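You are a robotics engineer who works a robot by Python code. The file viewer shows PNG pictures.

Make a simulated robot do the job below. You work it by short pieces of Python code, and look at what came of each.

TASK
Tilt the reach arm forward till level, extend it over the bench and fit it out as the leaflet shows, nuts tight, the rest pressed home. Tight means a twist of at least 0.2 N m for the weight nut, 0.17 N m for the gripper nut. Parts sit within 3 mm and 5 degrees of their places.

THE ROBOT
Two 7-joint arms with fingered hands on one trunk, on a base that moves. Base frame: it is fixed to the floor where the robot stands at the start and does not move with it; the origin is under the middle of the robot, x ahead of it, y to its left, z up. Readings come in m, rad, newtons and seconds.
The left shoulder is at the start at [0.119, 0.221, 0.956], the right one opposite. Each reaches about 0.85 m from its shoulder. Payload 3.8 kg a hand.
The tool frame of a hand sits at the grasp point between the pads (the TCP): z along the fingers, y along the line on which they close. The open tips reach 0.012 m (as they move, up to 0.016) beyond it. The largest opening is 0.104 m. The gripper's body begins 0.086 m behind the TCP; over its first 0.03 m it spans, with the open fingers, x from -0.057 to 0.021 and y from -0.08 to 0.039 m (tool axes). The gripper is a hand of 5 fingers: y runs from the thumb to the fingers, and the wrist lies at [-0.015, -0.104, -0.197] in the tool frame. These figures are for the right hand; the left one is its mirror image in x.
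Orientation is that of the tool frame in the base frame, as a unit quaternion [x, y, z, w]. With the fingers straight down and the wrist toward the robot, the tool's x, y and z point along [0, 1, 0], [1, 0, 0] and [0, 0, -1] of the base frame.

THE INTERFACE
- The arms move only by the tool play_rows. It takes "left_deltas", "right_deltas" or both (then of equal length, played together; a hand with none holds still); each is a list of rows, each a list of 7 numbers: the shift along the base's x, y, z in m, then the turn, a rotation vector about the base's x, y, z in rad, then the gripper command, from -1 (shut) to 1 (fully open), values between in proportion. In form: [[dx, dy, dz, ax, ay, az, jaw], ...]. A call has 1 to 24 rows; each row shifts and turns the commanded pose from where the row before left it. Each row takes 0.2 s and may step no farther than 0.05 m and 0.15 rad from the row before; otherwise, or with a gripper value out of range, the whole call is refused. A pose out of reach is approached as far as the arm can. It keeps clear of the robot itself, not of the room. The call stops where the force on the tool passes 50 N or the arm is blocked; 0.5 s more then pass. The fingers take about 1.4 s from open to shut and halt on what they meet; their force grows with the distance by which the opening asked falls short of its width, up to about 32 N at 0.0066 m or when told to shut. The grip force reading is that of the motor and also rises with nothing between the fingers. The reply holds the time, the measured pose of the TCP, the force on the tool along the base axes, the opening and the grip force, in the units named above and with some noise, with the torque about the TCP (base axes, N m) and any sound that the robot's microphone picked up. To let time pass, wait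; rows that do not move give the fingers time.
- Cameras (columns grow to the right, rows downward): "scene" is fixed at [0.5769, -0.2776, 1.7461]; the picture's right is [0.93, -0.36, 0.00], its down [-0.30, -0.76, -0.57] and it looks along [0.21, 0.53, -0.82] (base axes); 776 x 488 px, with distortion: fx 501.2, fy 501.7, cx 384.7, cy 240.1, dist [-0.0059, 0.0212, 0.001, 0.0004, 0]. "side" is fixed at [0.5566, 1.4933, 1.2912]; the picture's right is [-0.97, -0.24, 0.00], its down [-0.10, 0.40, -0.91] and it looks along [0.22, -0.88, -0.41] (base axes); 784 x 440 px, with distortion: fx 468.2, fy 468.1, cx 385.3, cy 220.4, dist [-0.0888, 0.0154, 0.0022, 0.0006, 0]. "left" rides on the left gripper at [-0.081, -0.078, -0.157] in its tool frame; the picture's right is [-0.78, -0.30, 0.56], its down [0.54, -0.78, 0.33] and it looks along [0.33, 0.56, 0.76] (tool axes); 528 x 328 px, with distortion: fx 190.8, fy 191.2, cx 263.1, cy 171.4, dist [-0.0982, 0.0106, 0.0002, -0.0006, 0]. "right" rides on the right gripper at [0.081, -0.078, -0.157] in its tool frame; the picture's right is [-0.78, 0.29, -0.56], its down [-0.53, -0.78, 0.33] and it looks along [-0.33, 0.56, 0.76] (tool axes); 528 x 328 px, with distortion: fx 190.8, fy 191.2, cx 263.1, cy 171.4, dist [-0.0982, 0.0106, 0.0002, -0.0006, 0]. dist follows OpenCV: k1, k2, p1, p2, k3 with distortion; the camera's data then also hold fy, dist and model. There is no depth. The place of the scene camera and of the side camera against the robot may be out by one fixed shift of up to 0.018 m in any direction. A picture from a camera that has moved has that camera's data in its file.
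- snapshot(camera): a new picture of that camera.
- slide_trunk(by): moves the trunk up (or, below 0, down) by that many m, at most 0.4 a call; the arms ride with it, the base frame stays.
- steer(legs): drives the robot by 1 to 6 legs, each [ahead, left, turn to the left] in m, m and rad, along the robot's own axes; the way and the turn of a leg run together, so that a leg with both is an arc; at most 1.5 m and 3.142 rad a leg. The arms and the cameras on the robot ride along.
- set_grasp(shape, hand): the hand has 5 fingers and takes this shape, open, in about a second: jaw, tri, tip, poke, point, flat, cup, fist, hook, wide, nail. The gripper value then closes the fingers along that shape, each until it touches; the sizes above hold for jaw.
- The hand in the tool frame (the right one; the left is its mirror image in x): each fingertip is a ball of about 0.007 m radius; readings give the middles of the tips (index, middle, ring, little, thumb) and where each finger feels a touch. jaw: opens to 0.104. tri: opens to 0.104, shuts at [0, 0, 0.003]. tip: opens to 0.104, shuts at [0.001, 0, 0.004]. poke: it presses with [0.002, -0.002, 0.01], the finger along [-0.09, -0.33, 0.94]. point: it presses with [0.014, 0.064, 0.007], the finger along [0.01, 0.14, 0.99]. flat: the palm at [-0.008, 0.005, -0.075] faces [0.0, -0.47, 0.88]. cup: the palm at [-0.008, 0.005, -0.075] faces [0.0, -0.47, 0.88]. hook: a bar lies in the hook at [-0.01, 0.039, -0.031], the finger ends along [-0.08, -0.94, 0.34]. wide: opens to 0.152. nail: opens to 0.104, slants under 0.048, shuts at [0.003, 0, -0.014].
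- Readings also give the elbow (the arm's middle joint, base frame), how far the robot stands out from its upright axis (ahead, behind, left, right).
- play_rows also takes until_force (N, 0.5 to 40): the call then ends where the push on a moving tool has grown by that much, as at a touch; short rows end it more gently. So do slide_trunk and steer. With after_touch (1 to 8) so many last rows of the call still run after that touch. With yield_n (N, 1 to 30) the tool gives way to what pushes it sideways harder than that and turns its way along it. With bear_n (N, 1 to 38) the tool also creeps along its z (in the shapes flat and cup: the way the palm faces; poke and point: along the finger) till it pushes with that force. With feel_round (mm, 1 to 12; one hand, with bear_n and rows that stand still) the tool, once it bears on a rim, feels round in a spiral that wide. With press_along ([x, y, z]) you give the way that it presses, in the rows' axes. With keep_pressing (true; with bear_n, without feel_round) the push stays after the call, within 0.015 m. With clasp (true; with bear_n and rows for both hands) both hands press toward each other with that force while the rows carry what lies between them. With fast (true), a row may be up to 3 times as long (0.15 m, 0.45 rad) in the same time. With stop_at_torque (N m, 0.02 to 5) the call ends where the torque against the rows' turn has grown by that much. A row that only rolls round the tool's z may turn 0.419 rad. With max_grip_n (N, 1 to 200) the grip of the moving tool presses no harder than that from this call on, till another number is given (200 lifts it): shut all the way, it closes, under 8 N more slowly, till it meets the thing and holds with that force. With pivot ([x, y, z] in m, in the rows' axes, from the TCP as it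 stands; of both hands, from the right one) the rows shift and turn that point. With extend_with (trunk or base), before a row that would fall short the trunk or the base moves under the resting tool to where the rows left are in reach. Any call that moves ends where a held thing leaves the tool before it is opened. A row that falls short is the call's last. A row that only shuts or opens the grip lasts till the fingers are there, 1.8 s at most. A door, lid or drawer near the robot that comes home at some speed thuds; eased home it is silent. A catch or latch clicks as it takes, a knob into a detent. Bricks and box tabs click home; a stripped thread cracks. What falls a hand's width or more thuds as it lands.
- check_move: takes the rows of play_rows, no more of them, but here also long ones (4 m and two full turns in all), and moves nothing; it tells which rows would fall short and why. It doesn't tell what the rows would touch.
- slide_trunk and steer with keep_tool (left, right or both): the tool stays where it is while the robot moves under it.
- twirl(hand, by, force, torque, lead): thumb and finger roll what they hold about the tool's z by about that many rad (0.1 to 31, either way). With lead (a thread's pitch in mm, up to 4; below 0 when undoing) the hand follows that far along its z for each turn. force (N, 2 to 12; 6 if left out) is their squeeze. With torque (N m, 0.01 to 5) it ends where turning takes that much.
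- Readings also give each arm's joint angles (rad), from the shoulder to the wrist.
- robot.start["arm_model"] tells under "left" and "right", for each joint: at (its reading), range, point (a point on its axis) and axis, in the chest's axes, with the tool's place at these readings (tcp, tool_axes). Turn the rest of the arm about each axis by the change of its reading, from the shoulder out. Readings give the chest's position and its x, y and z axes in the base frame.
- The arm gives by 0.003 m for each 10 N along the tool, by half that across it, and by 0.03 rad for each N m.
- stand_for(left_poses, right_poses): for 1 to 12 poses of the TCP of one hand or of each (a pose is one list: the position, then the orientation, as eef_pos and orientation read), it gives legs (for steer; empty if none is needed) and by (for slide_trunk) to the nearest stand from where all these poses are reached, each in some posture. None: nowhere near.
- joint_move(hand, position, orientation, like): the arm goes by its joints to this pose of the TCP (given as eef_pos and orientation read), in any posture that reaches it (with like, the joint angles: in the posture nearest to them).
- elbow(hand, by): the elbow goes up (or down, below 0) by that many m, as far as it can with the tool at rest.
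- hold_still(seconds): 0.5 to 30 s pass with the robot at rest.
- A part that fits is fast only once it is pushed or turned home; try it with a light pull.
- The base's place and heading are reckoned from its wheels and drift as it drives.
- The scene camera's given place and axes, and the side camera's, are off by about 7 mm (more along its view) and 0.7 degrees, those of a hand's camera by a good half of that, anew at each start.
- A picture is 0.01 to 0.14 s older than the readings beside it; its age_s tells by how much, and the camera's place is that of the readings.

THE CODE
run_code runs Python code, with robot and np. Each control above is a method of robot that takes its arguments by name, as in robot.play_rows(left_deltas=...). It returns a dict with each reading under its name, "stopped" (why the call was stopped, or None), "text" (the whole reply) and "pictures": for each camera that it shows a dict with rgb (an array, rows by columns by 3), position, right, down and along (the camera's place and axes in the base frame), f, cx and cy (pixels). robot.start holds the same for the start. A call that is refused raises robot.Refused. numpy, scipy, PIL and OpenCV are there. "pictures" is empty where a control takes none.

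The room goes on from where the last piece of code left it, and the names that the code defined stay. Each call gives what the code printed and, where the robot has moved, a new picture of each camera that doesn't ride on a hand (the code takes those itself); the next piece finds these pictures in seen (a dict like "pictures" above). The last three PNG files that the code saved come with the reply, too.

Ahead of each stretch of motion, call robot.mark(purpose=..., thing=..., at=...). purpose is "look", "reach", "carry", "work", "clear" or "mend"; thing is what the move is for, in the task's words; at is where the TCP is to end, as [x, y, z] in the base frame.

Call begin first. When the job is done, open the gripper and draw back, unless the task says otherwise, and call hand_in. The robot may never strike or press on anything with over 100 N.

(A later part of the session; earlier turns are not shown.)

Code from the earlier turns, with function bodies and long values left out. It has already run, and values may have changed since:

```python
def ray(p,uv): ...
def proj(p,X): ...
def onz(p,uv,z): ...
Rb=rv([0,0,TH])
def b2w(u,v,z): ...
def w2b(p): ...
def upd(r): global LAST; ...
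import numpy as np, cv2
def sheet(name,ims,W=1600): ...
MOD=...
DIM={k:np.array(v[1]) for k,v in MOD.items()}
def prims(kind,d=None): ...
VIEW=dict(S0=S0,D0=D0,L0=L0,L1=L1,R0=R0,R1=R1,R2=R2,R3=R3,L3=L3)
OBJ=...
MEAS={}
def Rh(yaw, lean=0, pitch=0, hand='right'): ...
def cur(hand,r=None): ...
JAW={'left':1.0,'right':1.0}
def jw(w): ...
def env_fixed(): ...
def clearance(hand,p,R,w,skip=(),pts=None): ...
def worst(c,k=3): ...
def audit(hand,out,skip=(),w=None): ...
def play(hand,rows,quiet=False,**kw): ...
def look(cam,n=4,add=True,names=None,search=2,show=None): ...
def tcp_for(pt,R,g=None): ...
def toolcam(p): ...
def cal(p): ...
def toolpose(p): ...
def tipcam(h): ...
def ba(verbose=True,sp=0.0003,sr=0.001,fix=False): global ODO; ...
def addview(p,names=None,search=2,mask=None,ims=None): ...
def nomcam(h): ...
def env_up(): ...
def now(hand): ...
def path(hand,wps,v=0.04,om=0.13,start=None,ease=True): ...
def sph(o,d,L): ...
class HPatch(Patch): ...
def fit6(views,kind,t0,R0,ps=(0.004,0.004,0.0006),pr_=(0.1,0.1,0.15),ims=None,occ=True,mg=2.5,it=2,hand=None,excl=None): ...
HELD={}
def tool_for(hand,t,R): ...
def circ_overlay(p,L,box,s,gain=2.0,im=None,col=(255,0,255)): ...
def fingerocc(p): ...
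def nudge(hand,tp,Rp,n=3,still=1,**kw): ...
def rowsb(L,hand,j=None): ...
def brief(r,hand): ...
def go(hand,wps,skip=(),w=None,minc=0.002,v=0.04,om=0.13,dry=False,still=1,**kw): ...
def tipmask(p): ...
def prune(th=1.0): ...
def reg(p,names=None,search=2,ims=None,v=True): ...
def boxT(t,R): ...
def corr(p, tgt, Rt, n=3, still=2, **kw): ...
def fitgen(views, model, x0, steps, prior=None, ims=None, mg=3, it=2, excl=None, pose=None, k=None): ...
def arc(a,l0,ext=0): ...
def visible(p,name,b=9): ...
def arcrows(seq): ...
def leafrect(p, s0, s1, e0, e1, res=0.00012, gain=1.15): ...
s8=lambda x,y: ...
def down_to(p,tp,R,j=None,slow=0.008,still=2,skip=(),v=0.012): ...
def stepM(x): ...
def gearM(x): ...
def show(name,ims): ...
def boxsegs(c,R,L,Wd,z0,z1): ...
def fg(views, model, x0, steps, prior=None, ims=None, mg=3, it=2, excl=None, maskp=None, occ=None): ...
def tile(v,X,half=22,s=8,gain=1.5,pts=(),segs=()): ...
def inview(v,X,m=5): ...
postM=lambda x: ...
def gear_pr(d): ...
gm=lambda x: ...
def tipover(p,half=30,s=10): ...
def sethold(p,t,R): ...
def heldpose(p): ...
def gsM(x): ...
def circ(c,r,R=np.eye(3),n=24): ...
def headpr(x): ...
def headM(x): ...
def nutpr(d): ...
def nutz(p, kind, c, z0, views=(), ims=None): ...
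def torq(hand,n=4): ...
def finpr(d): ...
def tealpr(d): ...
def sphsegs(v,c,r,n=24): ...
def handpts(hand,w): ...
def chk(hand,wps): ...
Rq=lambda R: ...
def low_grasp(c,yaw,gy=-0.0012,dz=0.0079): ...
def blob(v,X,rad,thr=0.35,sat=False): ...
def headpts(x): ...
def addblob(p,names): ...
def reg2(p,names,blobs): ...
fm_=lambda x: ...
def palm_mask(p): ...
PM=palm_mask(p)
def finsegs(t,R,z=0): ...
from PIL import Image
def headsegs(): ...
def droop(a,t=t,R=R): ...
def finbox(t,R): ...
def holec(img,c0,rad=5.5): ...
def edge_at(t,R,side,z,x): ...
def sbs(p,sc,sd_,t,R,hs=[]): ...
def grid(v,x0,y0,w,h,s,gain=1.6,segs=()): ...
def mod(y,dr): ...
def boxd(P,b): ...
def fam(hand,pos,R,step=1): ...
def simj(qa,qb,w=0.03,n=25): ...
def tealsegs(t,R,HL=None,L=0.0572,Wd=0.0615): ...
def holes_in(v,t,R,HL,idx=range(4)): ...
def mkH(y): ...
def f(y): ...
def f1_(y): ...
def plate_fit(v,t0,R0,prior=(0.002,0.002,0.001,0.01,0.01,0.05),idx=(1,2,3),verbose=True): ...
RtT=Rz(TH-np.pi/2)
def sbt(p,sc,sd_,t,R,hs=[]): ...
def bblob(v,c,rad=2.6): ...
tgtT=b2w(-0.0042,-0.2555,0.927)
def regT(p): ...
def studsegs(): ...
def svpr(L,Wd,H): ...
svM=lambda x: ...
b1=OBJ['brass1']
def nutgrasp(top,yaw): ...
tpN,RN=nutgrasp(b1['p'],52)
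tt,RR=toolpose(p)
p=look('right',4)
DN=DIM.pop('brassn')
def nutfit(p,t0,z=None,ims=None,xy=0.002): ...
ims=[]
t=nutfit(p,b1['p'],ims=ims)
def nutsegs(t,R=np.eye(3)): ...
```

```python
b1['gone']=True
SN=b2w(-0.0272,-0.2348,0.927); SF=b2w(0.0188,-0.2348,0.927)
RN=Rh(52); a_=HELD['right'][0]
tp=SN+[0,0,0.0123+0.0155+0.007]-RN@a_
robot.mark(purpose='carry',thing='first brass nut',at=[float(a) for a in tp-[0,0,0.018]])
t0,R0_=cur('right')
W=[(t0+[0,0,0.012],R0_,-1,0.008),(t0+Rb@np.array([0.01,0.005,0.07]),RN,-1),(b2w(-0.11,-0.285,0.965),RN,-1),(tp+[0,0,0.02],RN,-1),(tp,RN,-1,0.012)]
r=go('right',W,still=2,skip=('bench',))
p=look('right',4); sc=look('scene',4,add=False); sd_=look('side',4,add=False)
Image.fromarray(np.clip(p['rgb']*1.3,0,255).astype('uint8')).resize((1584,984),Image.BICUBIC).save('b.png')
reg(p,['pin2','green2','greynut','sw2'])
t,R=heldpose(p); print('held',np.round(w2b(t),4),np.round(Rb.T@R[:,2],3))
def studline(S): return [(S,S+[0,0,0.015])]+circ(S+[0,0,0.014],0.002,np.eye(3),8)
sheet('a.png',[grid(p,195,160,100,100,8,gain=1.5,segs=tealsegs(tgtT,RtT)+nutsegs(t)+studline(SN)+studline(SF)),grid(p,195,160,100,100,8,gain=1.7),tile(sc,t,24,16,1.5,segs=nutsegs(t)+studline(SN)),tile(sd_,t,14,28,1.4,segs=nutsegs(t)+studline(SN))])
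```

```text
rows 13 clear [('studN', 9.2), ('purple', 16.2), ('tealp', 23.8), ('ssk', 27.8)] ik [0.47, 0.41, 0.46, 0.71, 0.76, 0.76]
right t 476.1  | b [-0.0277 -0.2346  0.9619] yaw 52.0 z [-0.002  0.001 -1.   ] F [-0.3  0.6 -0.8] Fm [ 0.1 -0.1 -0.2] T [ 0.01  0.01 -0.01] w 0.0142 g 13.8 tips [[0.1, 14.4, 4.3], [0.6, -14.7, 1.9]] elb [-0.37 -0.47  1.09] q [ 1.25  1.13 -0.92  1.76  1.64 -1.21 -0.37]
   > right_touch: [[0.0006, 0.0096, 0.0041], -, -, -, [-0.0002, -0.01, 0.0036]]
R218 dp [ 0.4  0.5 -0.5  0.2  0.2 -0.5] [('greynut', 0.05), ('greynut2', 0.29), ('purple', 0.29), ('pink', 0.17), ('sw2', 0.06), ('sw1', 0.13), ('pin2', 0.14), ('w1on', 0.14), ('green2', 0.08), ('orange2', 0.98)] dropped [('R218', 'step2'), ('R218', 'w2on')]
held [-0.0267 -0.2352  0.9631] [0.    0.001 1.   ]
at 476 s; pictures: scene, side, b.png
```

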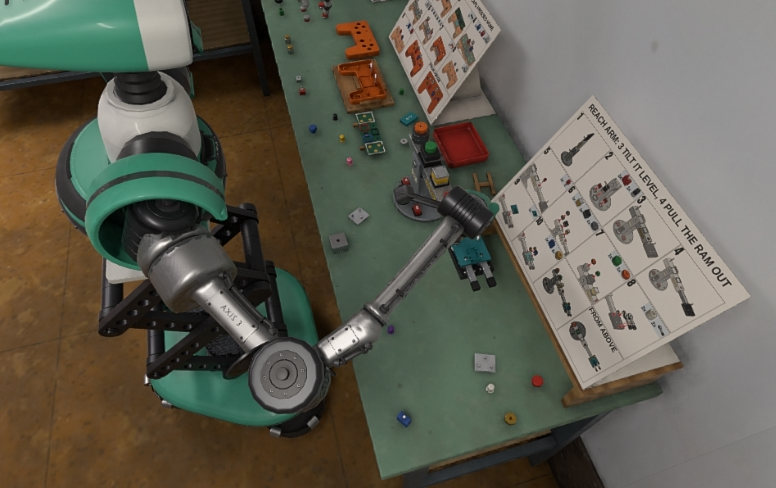

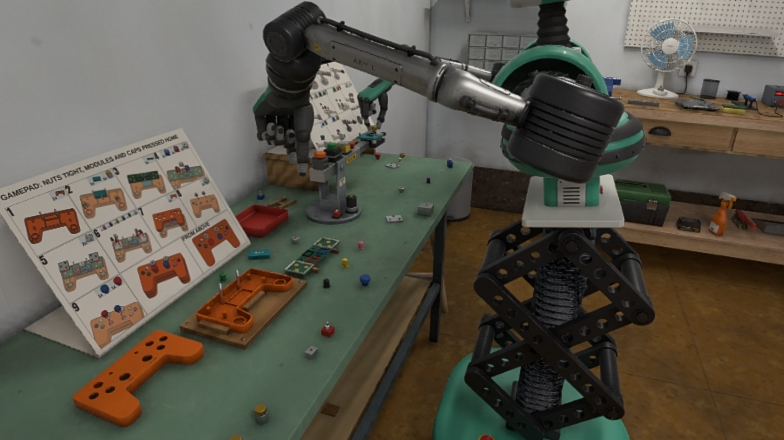

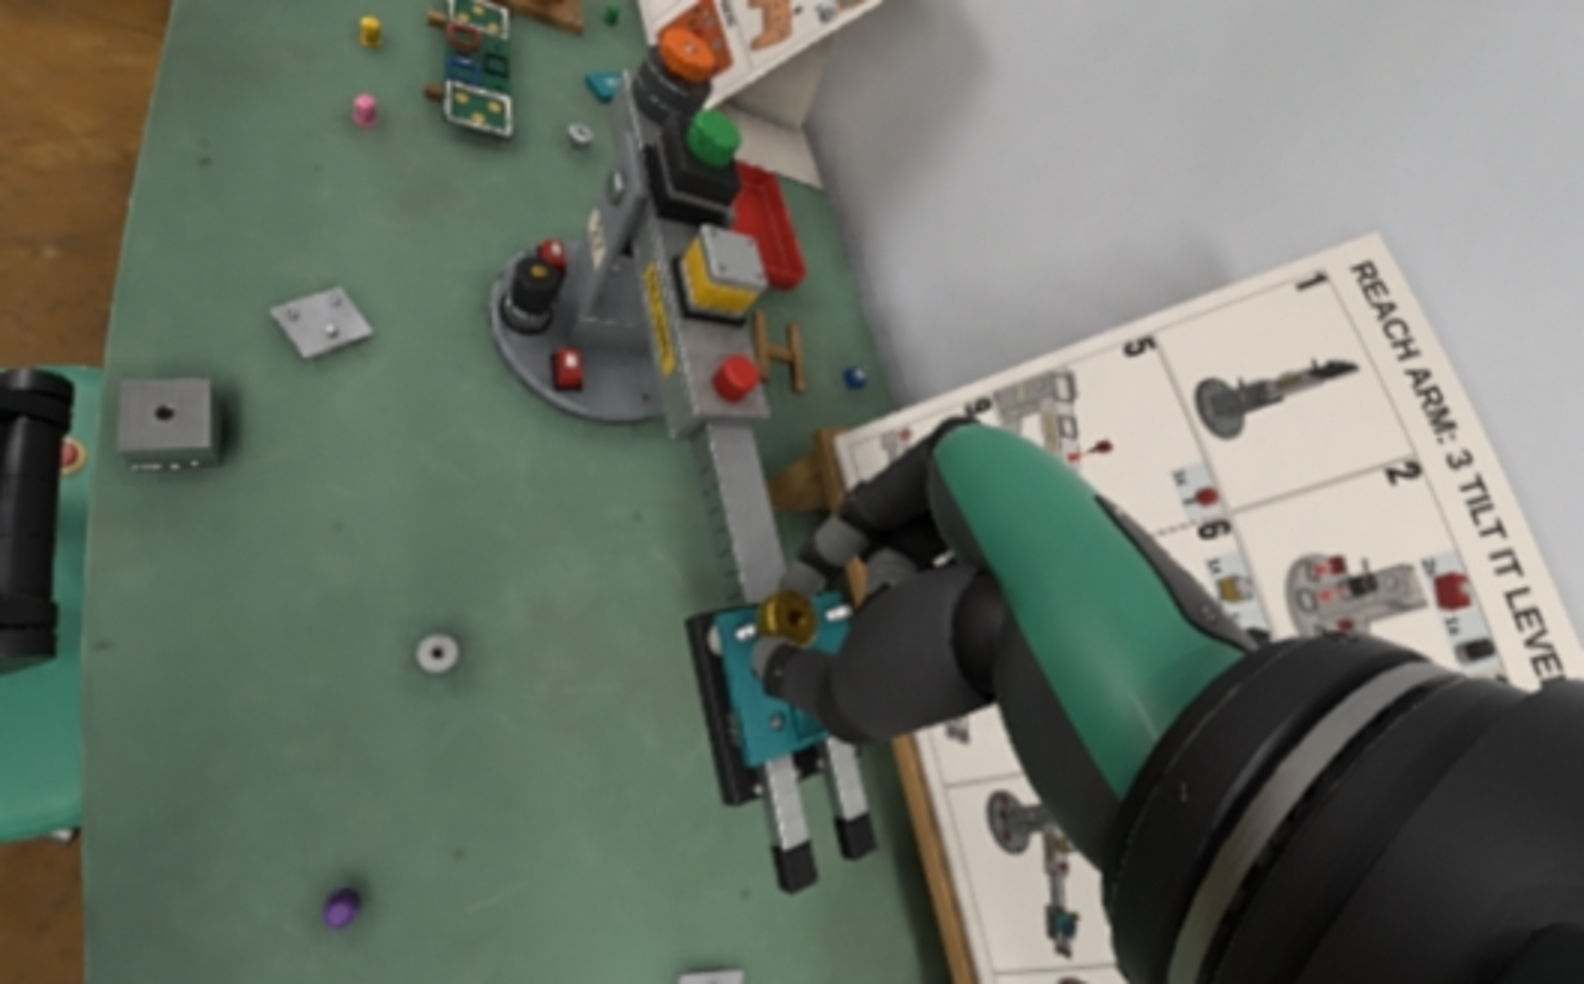

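```python
ims=[]; t2=nutfit(p,t,ims=ims); print(np.round(w2b(t2),4))
sheet('a.png',[grid(p,228,185,64,64,12,gain=1.5,segs=tealsegs(tgtT,RtT)+nutsegs(t2)+studline(SN)+studline(SF)),grid(p,228,185,64,64,12,gain=1.8)])
sheet('c.png',[tile(sd_,t,14,24,1.4,segs=nutsegs(t2)+studline(SN)),tile(sd_,t,14,24,1.4)]+ims)
```

```text
x [-0.0271 -0.2351  0.9633] sd [0.35 0.34 0.39] rms 9.2
[-0.0271 -0.2351  0.9633]
at 476 s; pictures: a.png, c.png
```

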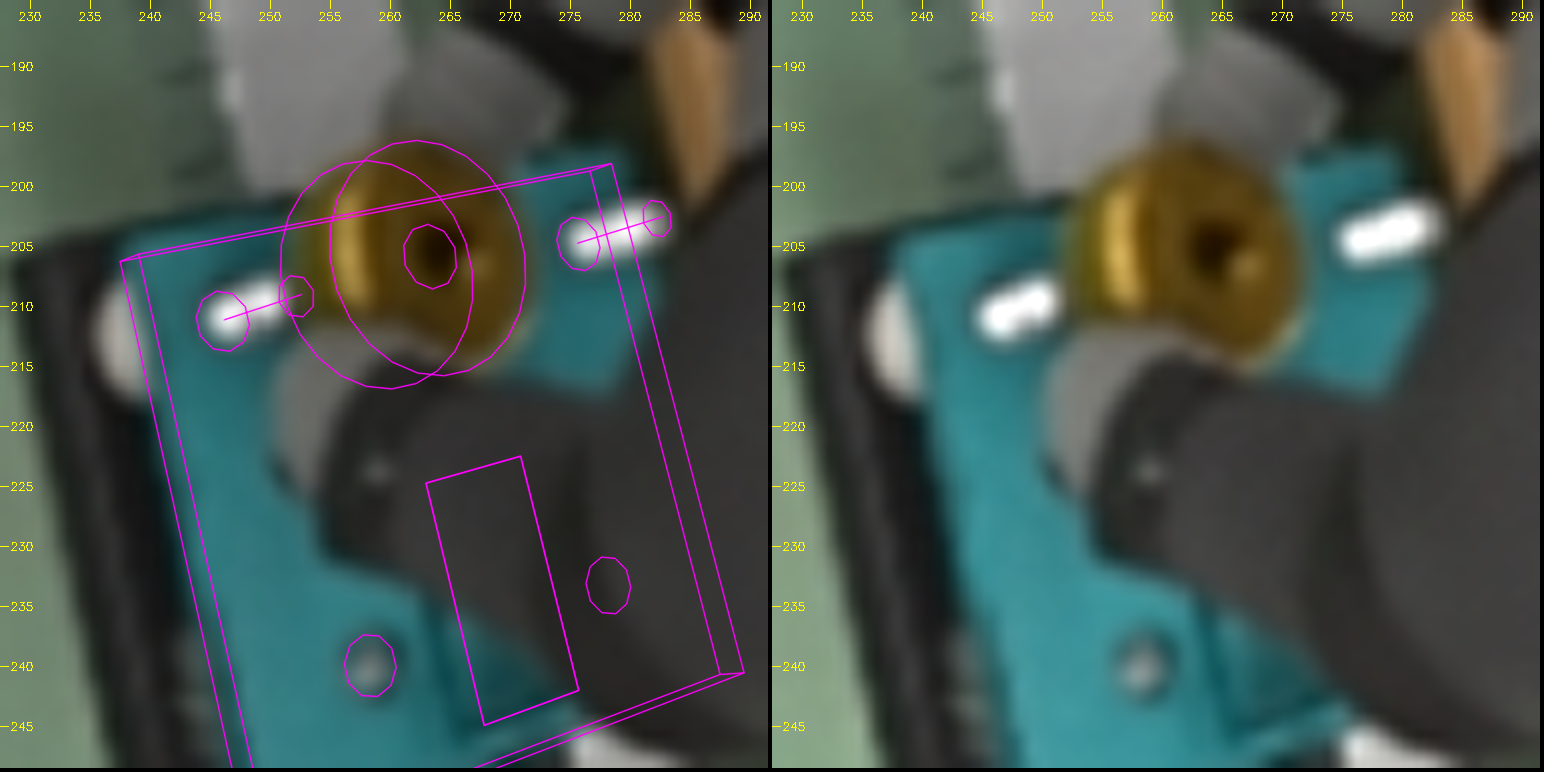

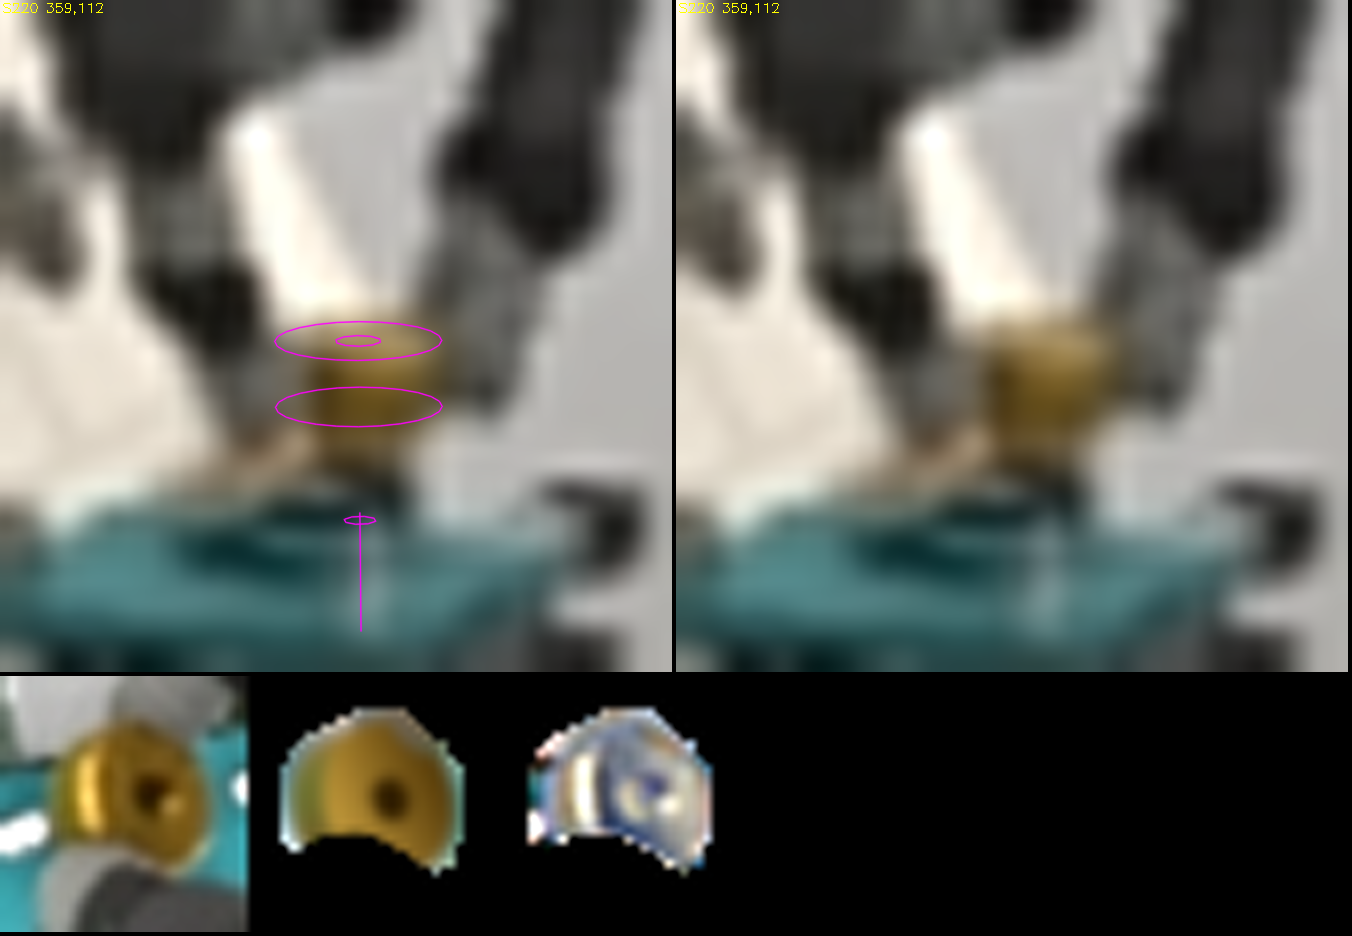

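```python
q=cal(p); hc=np.array([264.2,205.65]); tN=onz(q,hc,t2[2]) if False else None
def on_z(q,px,z):
    d=ray(q,np.array(px)); o=np.array(q['position']); d=np.array(d).reshape(3); return o+d*(z-o[2])/d[2]
tN=on_z(q,hc,t[2]); sb_=on_z(q,[246.5,210.9],0.927); print(np.round(w2b(tN),4),np.round(w2b(sb_),4)); sethold(p,tN,np.eye(3))
d=Rb.T@(0.5*(sb_+SN)-tN); print(np.round(d*1e3,2))
robot.mark(purpose='work',thing='first brass nut onto the near stud',at=[float(x) for x in toolpose(p)[0]-[0,0,0.02]])
rows=rowsb([[d[0]*0.6,d[1]*0.6,-0.002],[d[0]*0.4,d[1]*0.4,-0.002],[0,0,-0.002]]+[[0,0,-0.0015]]*12,'right')
r=play('right',rows,until_force=3)
p=look('right',4); sd_=look('side',4,add=False); reg(p,['pin2','green2','greynut','sw2'])
t,R=heldpose(p); print('held',np.round(w2b(t),4))
sheet('a.png',[grid(p,228,180,64,64,12,gain=1.5,segs=tealsegs(tgtT,RtT)+nutsegs(t)+studline(SN)+studline(SF)),grid(p,228,180,64,64,12,gain=1.8)])
sheet('c.png',[tile(sd_,t,14,24,1.4,segs=nutsegs(t)+studline(SN)),tile(sd_,t,14,24,1.4)])
```

```text
[-0.0258 -0.2351  0.9631] [-0.0267 -0.2346  0.927 ]
in tool [-0.0005  0.0009  0.    ]
[ -1.14   0.38 -36.11]
right t 479.5 STOP stopped in row 15 (right hand): the force on the tool changed by as much as was asked; the | b [-0.0277 -0.2353  0.9445] yaw 52.1 z [-0.002 -0.001 -1.   ] F [ 1.2 -0.2 -0.6]  T [ 0.01 -0.03  0.01] w 0.0142 g 14.1 tips [[0.1, 14.4, 4.3], [0.6, -14.7, 1.9]] elb [-0.37 -0.47  1.08] q [ 1.21  1.14 -0.92  1.76  1.63 -1.17 -0.38]
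   > right_touch: [[0.0014, 0.0104, 0.0038], -, -, -, [0.0, -0.0107, 0.0029]]
R221 dp [ 0.8  0.3 -0.2 -0.   0.2 -0.1] [('greynut', 0.09), ('greynut2', 0.36), ('purple', 0.04), ('pink', 0.1), ('sw2', 0.2), ('sw1', 0.03), ('pin2', 0.11), ('w1on', 0.23), ('green2', 0.12)] dropped [('R218', 'orange2'), ('R221', 'step2'), ('R221', 'w2on')]
held [-0.0266 -0.2349  0.9442]
at 480 s; pictures: scene, side, a.png, c.png
```

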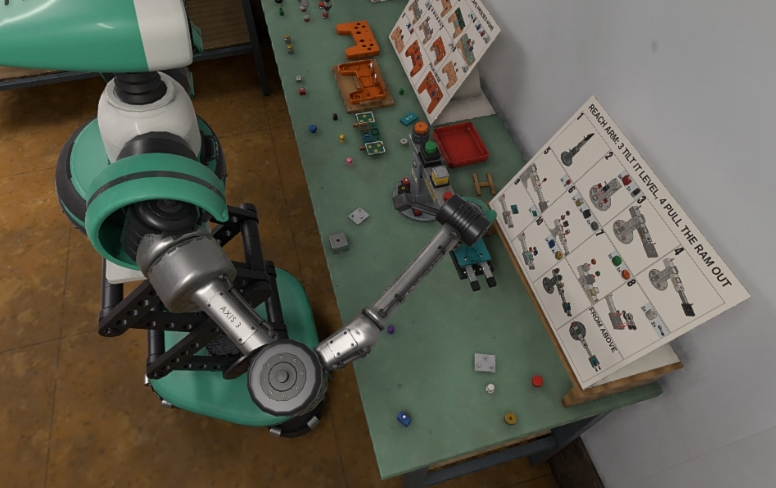

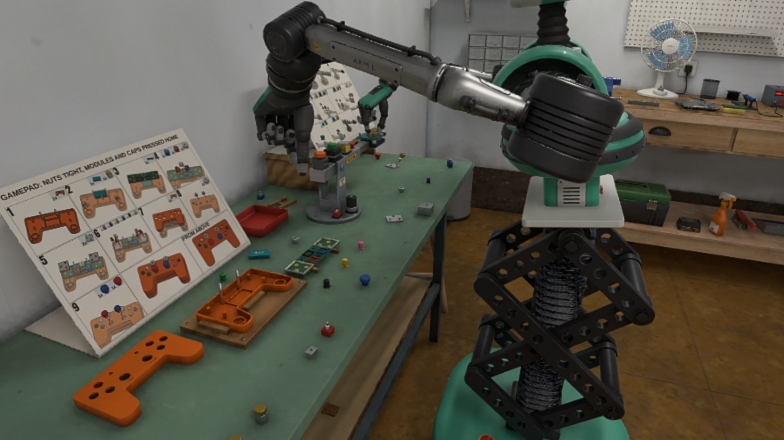

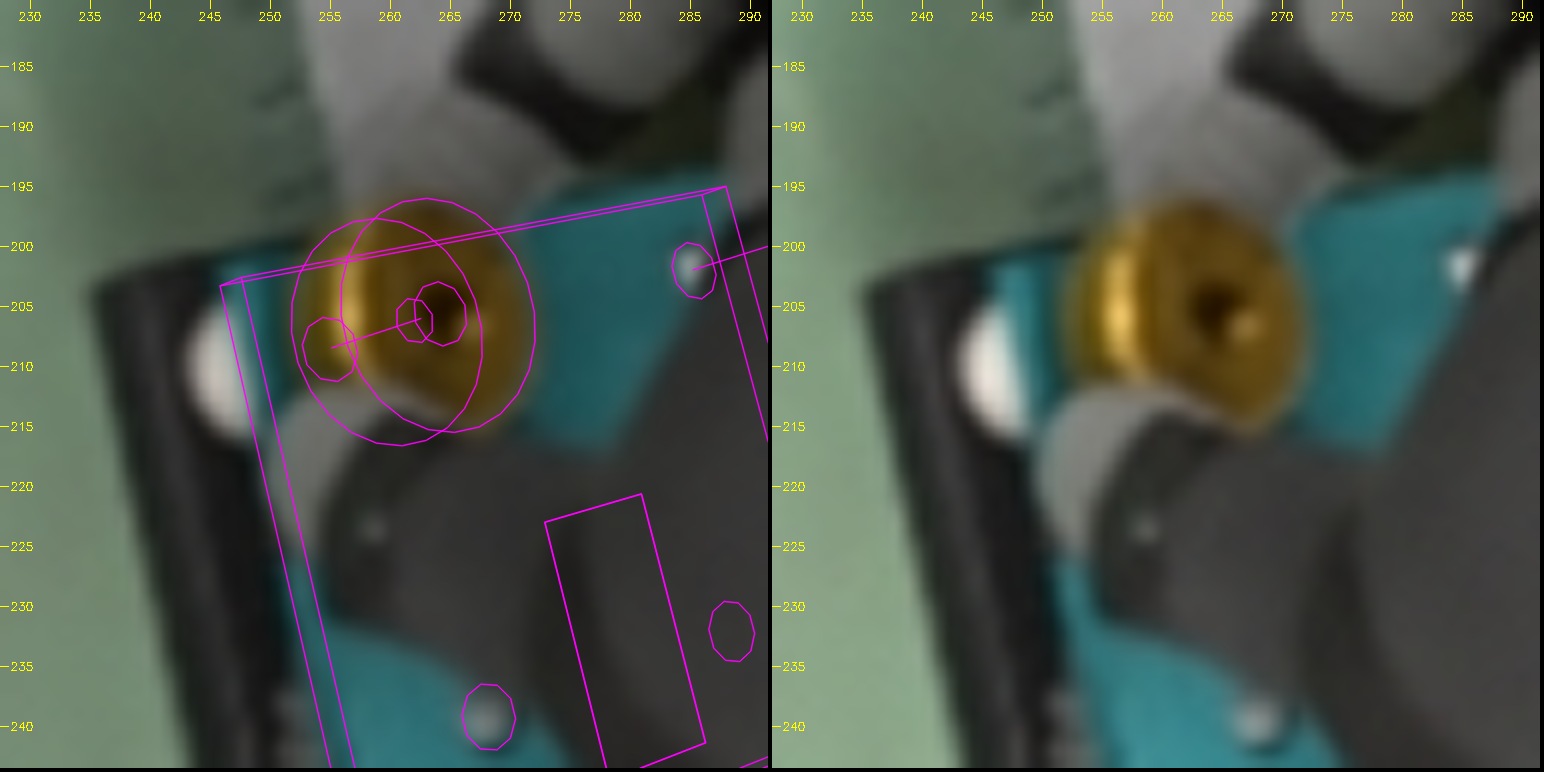

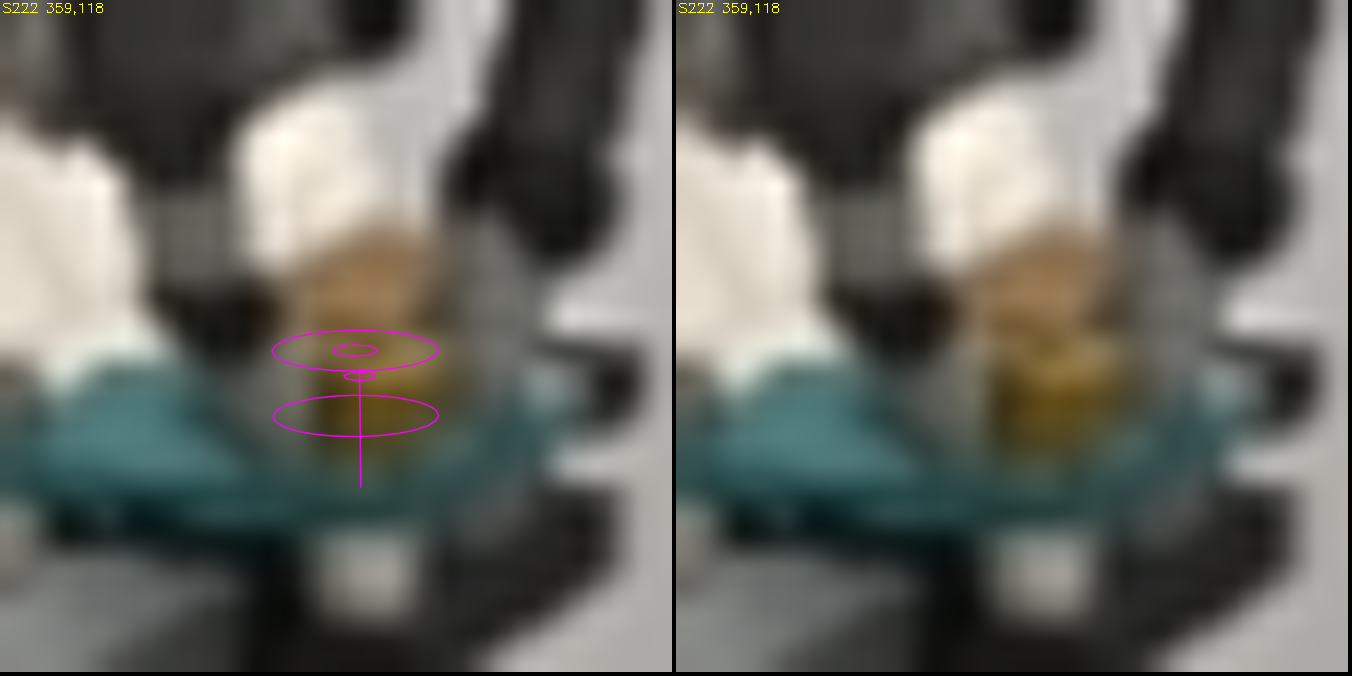

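```python
robot.mark(purpose='work',thing='first brass nut, run down and tighten',at=[float(x) for x in toolpose(p)[0]-[0,0,0.004]])
r=robot.twirl(hand='right',by=12.6,force=7,torque=0.08,lead=1.3); upd(r); print(r['text'][:420]); brief(r,'right')
p=look('right',4); sd_=look('side',4,add=False); reg(p,['pin2','green2','greynut','sw2'])
def nutview(p,S,z,extra=[]):
    t=S.copy(); t[2]=z
    sheet('a.png',[tile(p,t,28,13,1.6,segs=tealsegs(tgtT,RtT)+nutsegs(t)+studline(S)),tile(p,t,28,13,1.8)])
    sheet('c.png',[tile(sd_,t,14,24,1.4,segs=nutsegs(t)+studline(S)),tile(sd_,t,14,24,1.4)])
print('tool',np.round(w2b(toolpose(p)[0]),4))
nutview(p,SN,0.9393)
```

```text
time_s: 511.7
left_eef_pos: [0.8558, 0.8416, 1.0598]
left_orientation: [0.944, 0.329, 0.0, -0.003]
left_wrist_force: [0.0, -0.4, 0.2]
left_ft_torque: [0.03, 0.03, 0.03]
left_gripper_width: 0.0429
left_finger_force: 0.0
left_shape: tip
left_fingertips: [[0.0002, 0.0275, 0.004], [0.0079, -0.0048, -0.047], [0.0247, -0.0073, -0.0553], [0.0357, -0.0084, -0.0624], [-0.0005, -0.0292, 0.0032]]
left_joint angles: [1.281, 1.76
right t 511.7  | b [-0.0298 -0.2323  0.9415] yaw 52.1 z [-0.002 -0.001 -1.   ] F [-0.1  0.4 -0.1]  T [ 0.02 -0.02  0.03] w 0.0239 g 0.1 tips [[3.8, 17.6, 3.8], [-4.4, -18.5, 2.8]] elb [-0.37 -0.47  1.08] q [ 1.2   1.14 -0.92  1.77  1.62 -1.17 -0.38]
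   > fingers rolled: 12.566
   > strokes: 16
R223 dp [ 1.1  0.1 -0.5  0.6 -0.2 -0.3] [('greynut', 0.06), ('greynut2', 0.13), ('purple', 0.19), ('pink', 0.18), ('sw2', 0.12), ('sw1', 0.14), ('pin2', 0.18), ('w1on', 0.25), ('green2', 0.58)] dropped [('R223', 'step2'), ('R223', 'w2on')]
tool [-0.0278 -0.2343  0.9418]
at 512 s; pictures: scene, side, a.png, c.png
```

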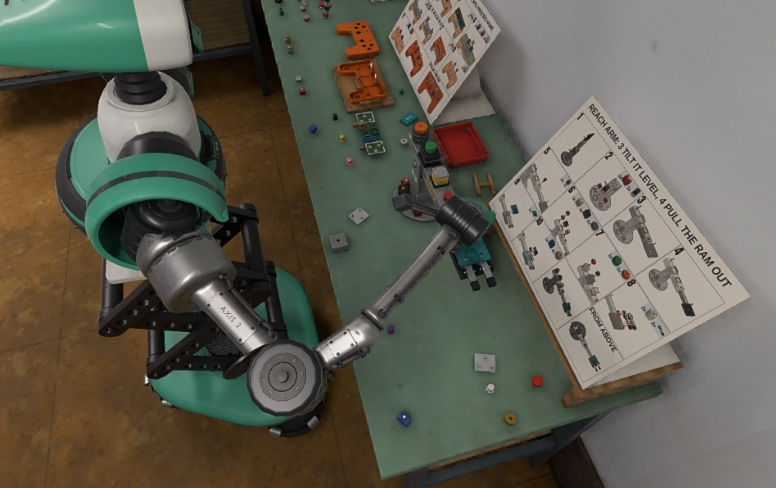

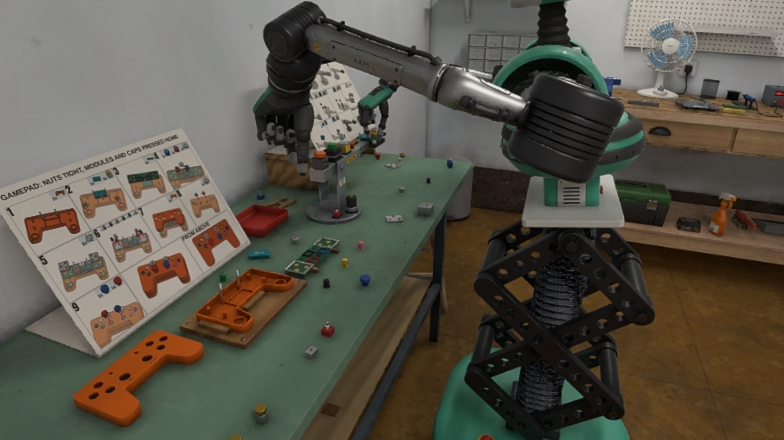

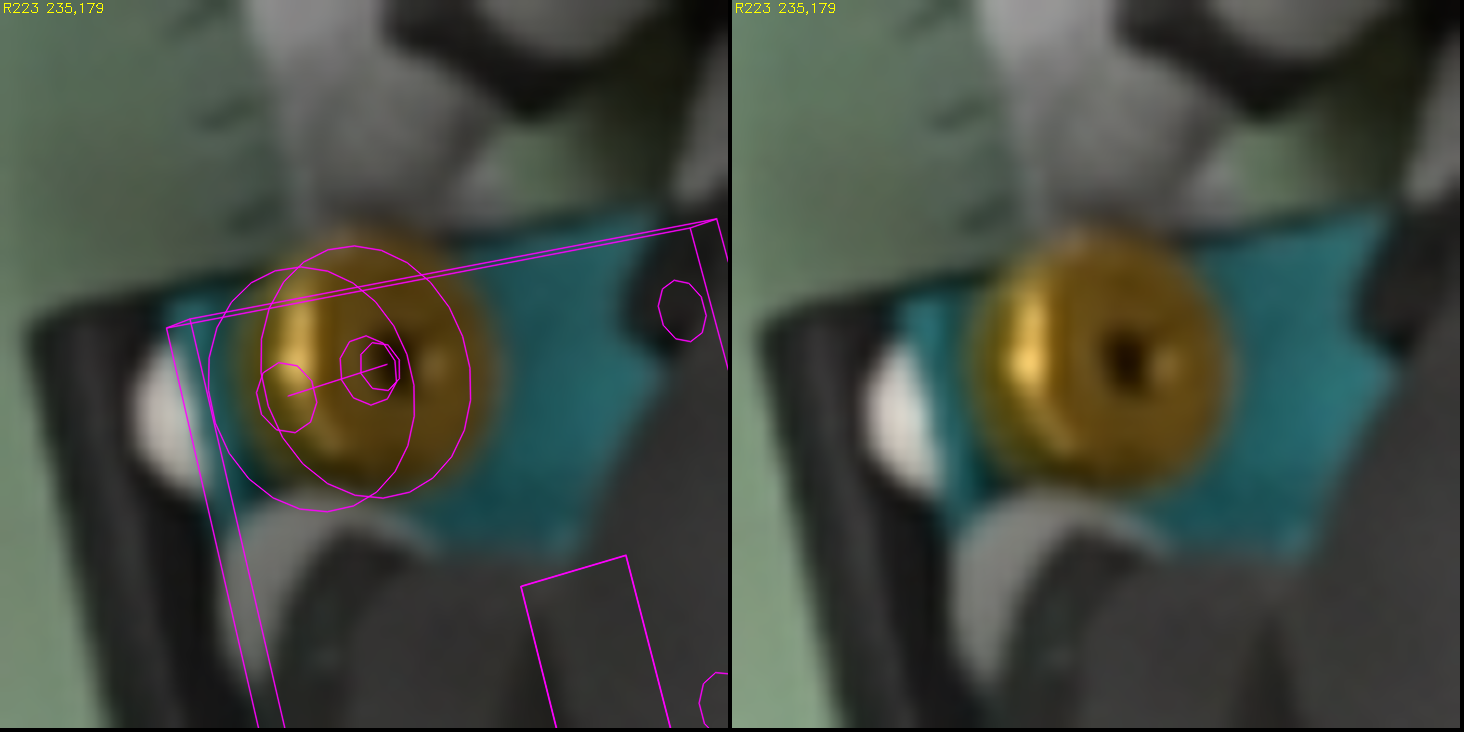

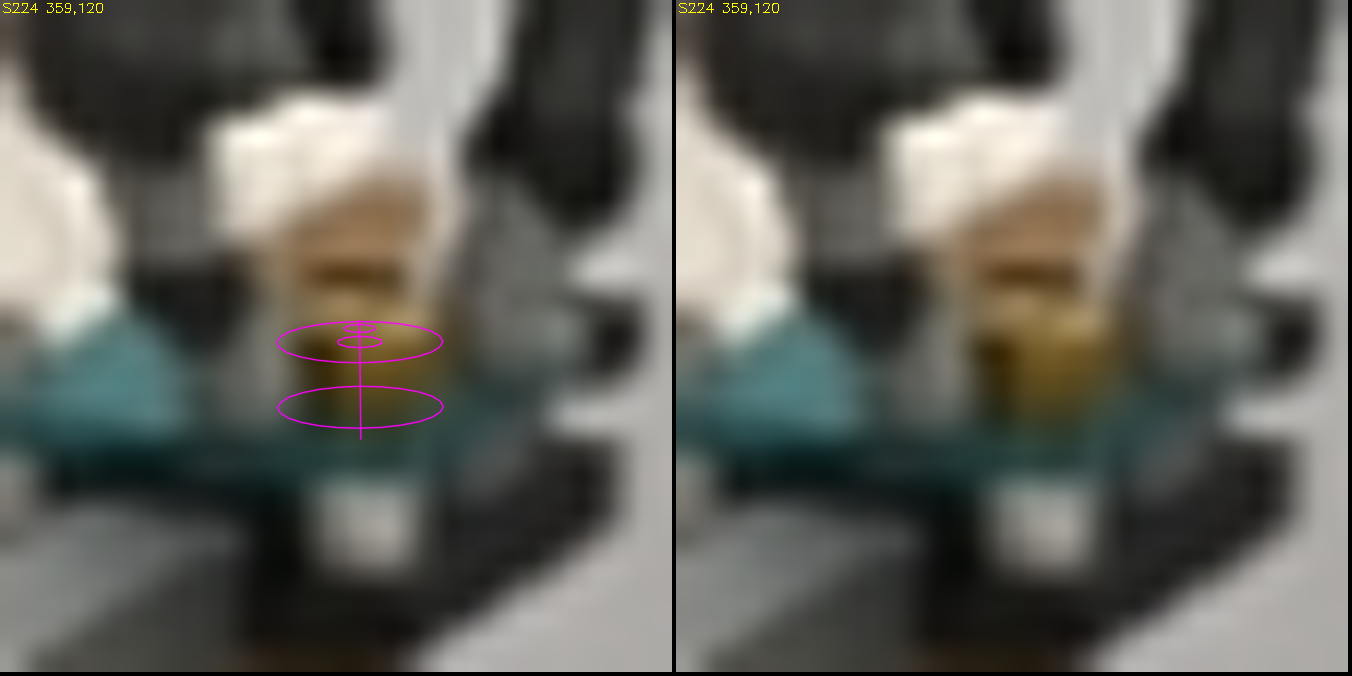

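```python
def edgepos(v,y0,y1,x0,x1,fn,sign):
    im=np.asarray(v['rgb'],float); prof=fn(im[y0:y1+1]).mean(0); g=sign*np.diff(prof[x0:x1+1]); k=np.argmax(g); sl=slice(max(k-2,0),k+3); w=np.clip(g[sl],0,None)
    return (w*(np.arange(len(g))[sl]+x0+.5)).sum()/w.sum()
RmB=lambda a:a[...,0]-a[...,2]; Y=lambda a:a.mean(2)
def nutmeas(v,S,z0=0.942):
    q=cal(v); c=proj(q,np.r_[S[:2],z0]); y=int(round(c[1])); x=int(round(c[0]))
    xr=edgepos(v,y,y+2,x+4,x+14,RmB,-1); xl=edgepos(v,y,y+2,x-17,x-8,RmB,1)
    def sil(z):
        t=np.r_[S[:2],z]; P=np.array([proj(q,a) for a,b in circ(t,0.0102,np.eye(3),72)+circ(t-[0,0,0.0082],0.0102,np.eye(3),72)]); return (P[:,0].max()+P[:,0].min())/2
    zs=np.linspace(0.93,0.96,7); z=np.interp((xr+xl)/2,[sil(a) for a in zs],zs)
    return xl,xr,z
for k in ('R221','R223'):
    v=VIEW[k]; q=cal(v); sp=SN.copy(); sp[2]=0.913; P=np.array([proj(q,a) for a,b in circ(sp,0.007,np.eye(3),72)]); i=P[:,0].argmin(); y=int(round(P[i,1])); x=int(P[i,0])
    e=edgepos(v,y-1,y+1,x-4,x+4,Y,1); xl,xr,z=nutmeas(v,SN)
    print(k,'spacer edge off %.2f'%(e-P[i,0]),'nut edges %.2f %.2f z %.4f'%(xl,xr,z),'corrected %.4f'%(z-(e-P[i,0])/0.52e3))
print(r['text'][-700:])
```

```text
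R221 spacer edge off 0.09 nut edges 251.65 272.23 z 0.9450 corrected 0.9449
R223 spacer edge off 0.38 nut edges 252.98 272.72 z 0.9436 corrected 0.9429
t_force: [-0.1, 0.4, -0.1]
right_ft_torque: [0.02, -0.02, 0.03]
right_gripper_width: 0.0239
right_finger_force: 0.1
right_shape: tip
right_fingertips: [[0.0038, 0.0176, 0.0038], [-0.008, -0.0024, -0.0506], [-0.025, -0.0064, -0.0586], [-0.0361, -0.0064, -0.0646], [-0.0044, -0.0185, 0.0028]]
right_joint angles: [1.203, 1.136, -0.925, 1.766, 1.623, -1.168, -0.382]
right_elbow: [0.5467, -0.0246, 1.0816]
trunk travel left (down, up): [-0.215, 0.241]
robot x, y, heading: [0.4053, 0.4732, -0.099]
stands out: [0.595, 0.386, 0.57, 0.55]
chest position: [0.4225, 0.4705, 1.1413]
chest axes: [[0.9834, -0.0976, -0.1533], [0.0988, 0.9951, 0.0], [0.1525, -0.0151, 0.9882]]
fingers rolled: 12.566
strokes: 16
at 512 s; pictures: none, as the robot has not moved
```

```python
def tw(by,lead,force=7,torque=0.08):
    r=robot.twirl(hand='right',by=by,force=force,torque=torque,lead=lead); upd(r); brief(r,'right'); print('stopped:',r['stopped']); return r
def nutcheck(S):
    global p,sd_
    p=look('right',4); sd_=look('side',4,add=False); reg(p,['pin2','green2','greynut','sw2'],v=False)
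    q=cal(p); sp=S.copy(); sp[2]=0.913; P=np.array([proj(q,a) for a,b in circ(sp,0.007,np.eye(3),72)]); i=P[:,0].argmin(); y=int(round(P[i,1])); x=int(P[i,0])
    e=edgepos(p,y-1,y+1,x-4,x+4,Y,1); xl,xr,z=nutmeas(p,S)
    print('spacer edge off %.2f'%(e-P[i,0]),'nut edges %.2f %.2f z %.4f'%(xl,xr,z),'corrected %.4f'%(z-(e-P[i,0])/0.52e3),'tool',np.round(w2b(toolpose(p)[0]),4))
    nutview(p,S,0.9393)
r=tw(18.85,0.6); nutcheck(SN)
```

```text
right t 564.8 STOP the grip shut on nothing | b [-0.0195 -0.2243  0.9429] yaw -15.0 z [ 0.005  0.015 -1.   ] F [0.1 3.5 0.6] Fm [0.4 4.8 0.2] T [-0.03 -0.   -0.02] w 0.0001 g 1.6 tips [[2.6, 2.5, 4.0], [3.5, -9.0, 3.9]] elb [-0.35 -0.46  1.13] q [ 1.65  1.09 -1.47  2.02  0.95 -1.37  1.25]
   > right_touch: [-, -, -, -, [-0.0019, -0.0073, 0.0021]]
   > fingers rolled: 12.601
   > strokes: 15
   > stopped: the grip shut on nothing
stopped: the grip shut on nothing
spacer edge off -0.25 nut edges 260.50 279.10 z 0.9450 corrected 0.9455 tool [-0.0191 -0.2246  0.9432]
at 565 s; pictures: scene, side, a.png, c.png
```

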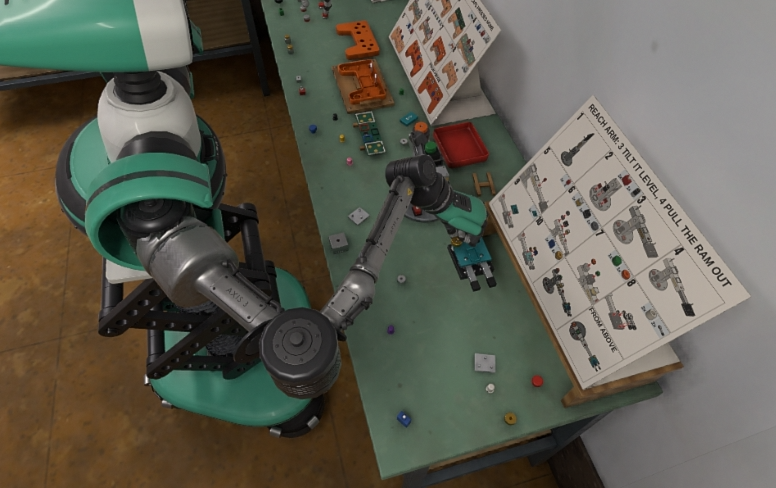

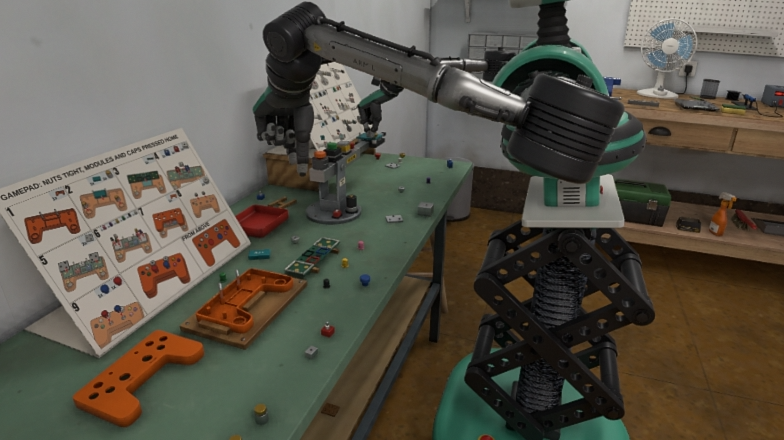

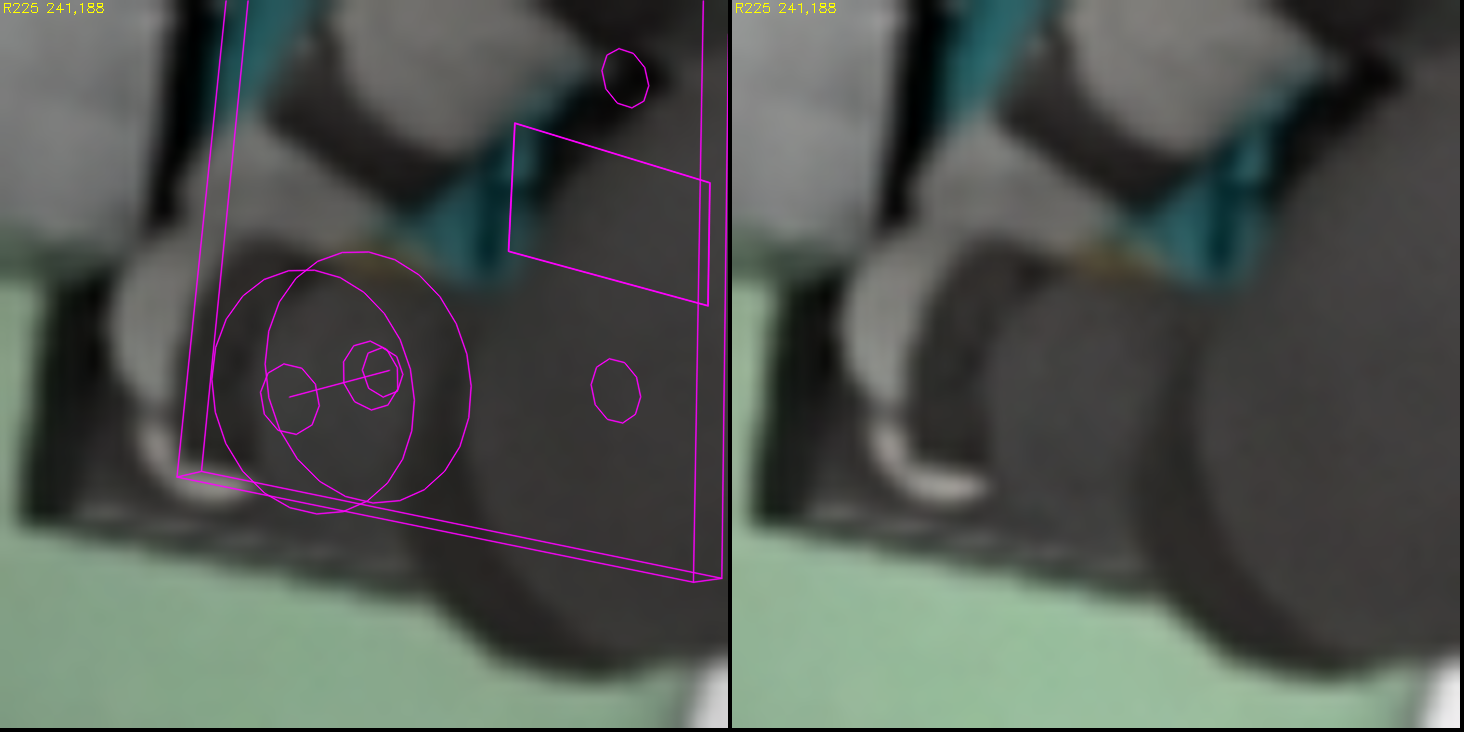

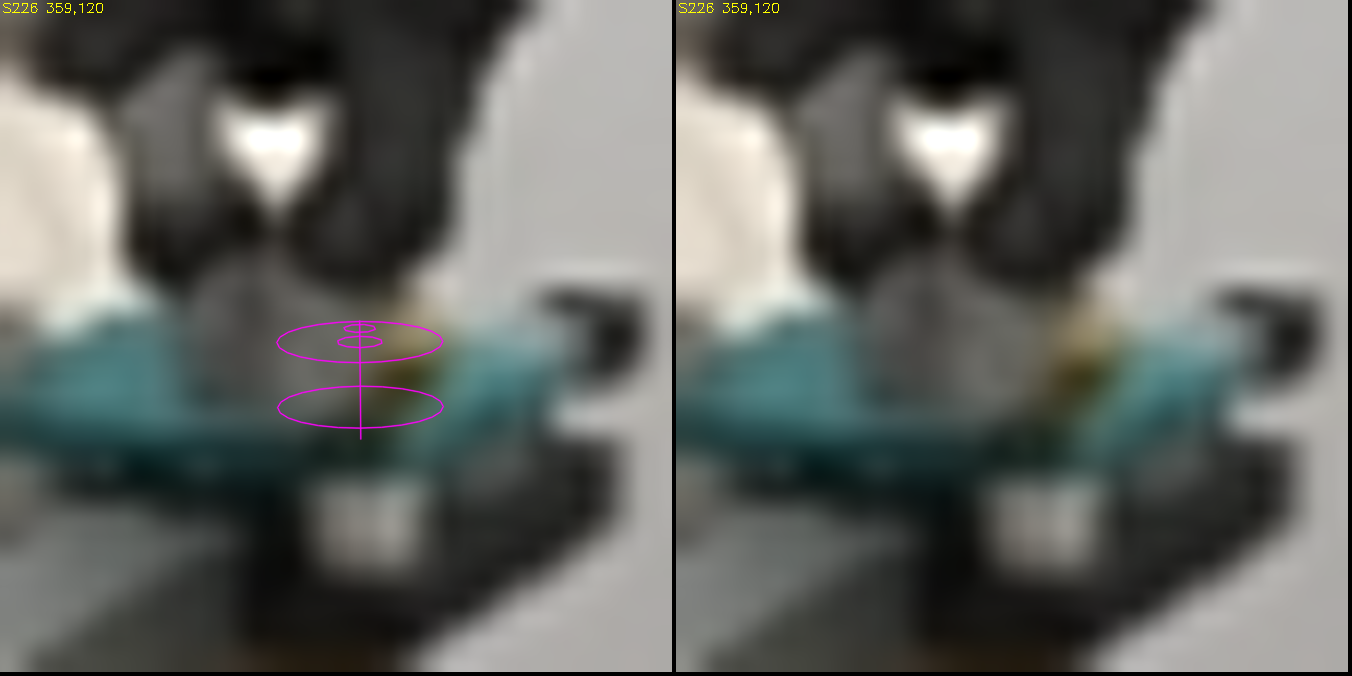

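```python
Image.fromarray(np.clip(p['rgb']*1.3,0,255).astype('uint8')).resize((1584,984),Image.BICUBIC).save('b.png')
JAW['right']=-1
t0,R0_=toolpose(p); RN=Rh(62); tgtN=SN+[0,0,0.0123]
hv=tgtN+[0,0,0.020]-RN@np.array([0.0,0.0003,0])
robot.mark(purpose='mend',thing='first brass nut, after the fingers slipped off',at=[float(x) for x in hv])
rows,out=path('right',[(t0+Rb@np.array([0.001,0.003,0.002]),R0_,-1,0.004),(t0+Rb@np.array([0.001,0.004,0.018]),R0_,-1,0.009),(hv,RN,jw(0.032))],start=(t0,R0_)); audit('right',out,('studN',)); print(len(rows))
r=play('right',rows+[[0,0,0,0,0,0,rows[-1][6]]]*2)
nutcheck(SN)
```

```text
rows 15 clear [('tealp', 6.0), ('spN', 10.2), ('studF', 12.8), ('ram', 14.5)] ik [0.5, 0.5, 0.53, 0.62, 0.77, 0.85]
15
right t 566.1 STOP stopped in row 4 (right hand): the held thing left the tool; the commanded pose is now the | b [-0.0199 -0.2223  0.9506] yaw -15.2 z [ 0.008  0.015 -1.   ] F [ 0.2 -0.3  1.1]  T [ 0.02  0.02 -0.01] w 0.0001 g 14.2 tips [[2.6, 2.5, 4.0], [0.5, -6.3, 2.7]] elb [-0.34 -0.46  1.13] q [ 1.65  1.09 -1.46  2.01  0.96 -1.39  1.24]
spacer edge off -0.03 nut edges 256.47 278.77 z 0.9454 corrected 0.9455 tool [-0.0185 -0.2225  0.9505]
at 567 s; pictures: scene, side, b.png, a.png, c.png
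```

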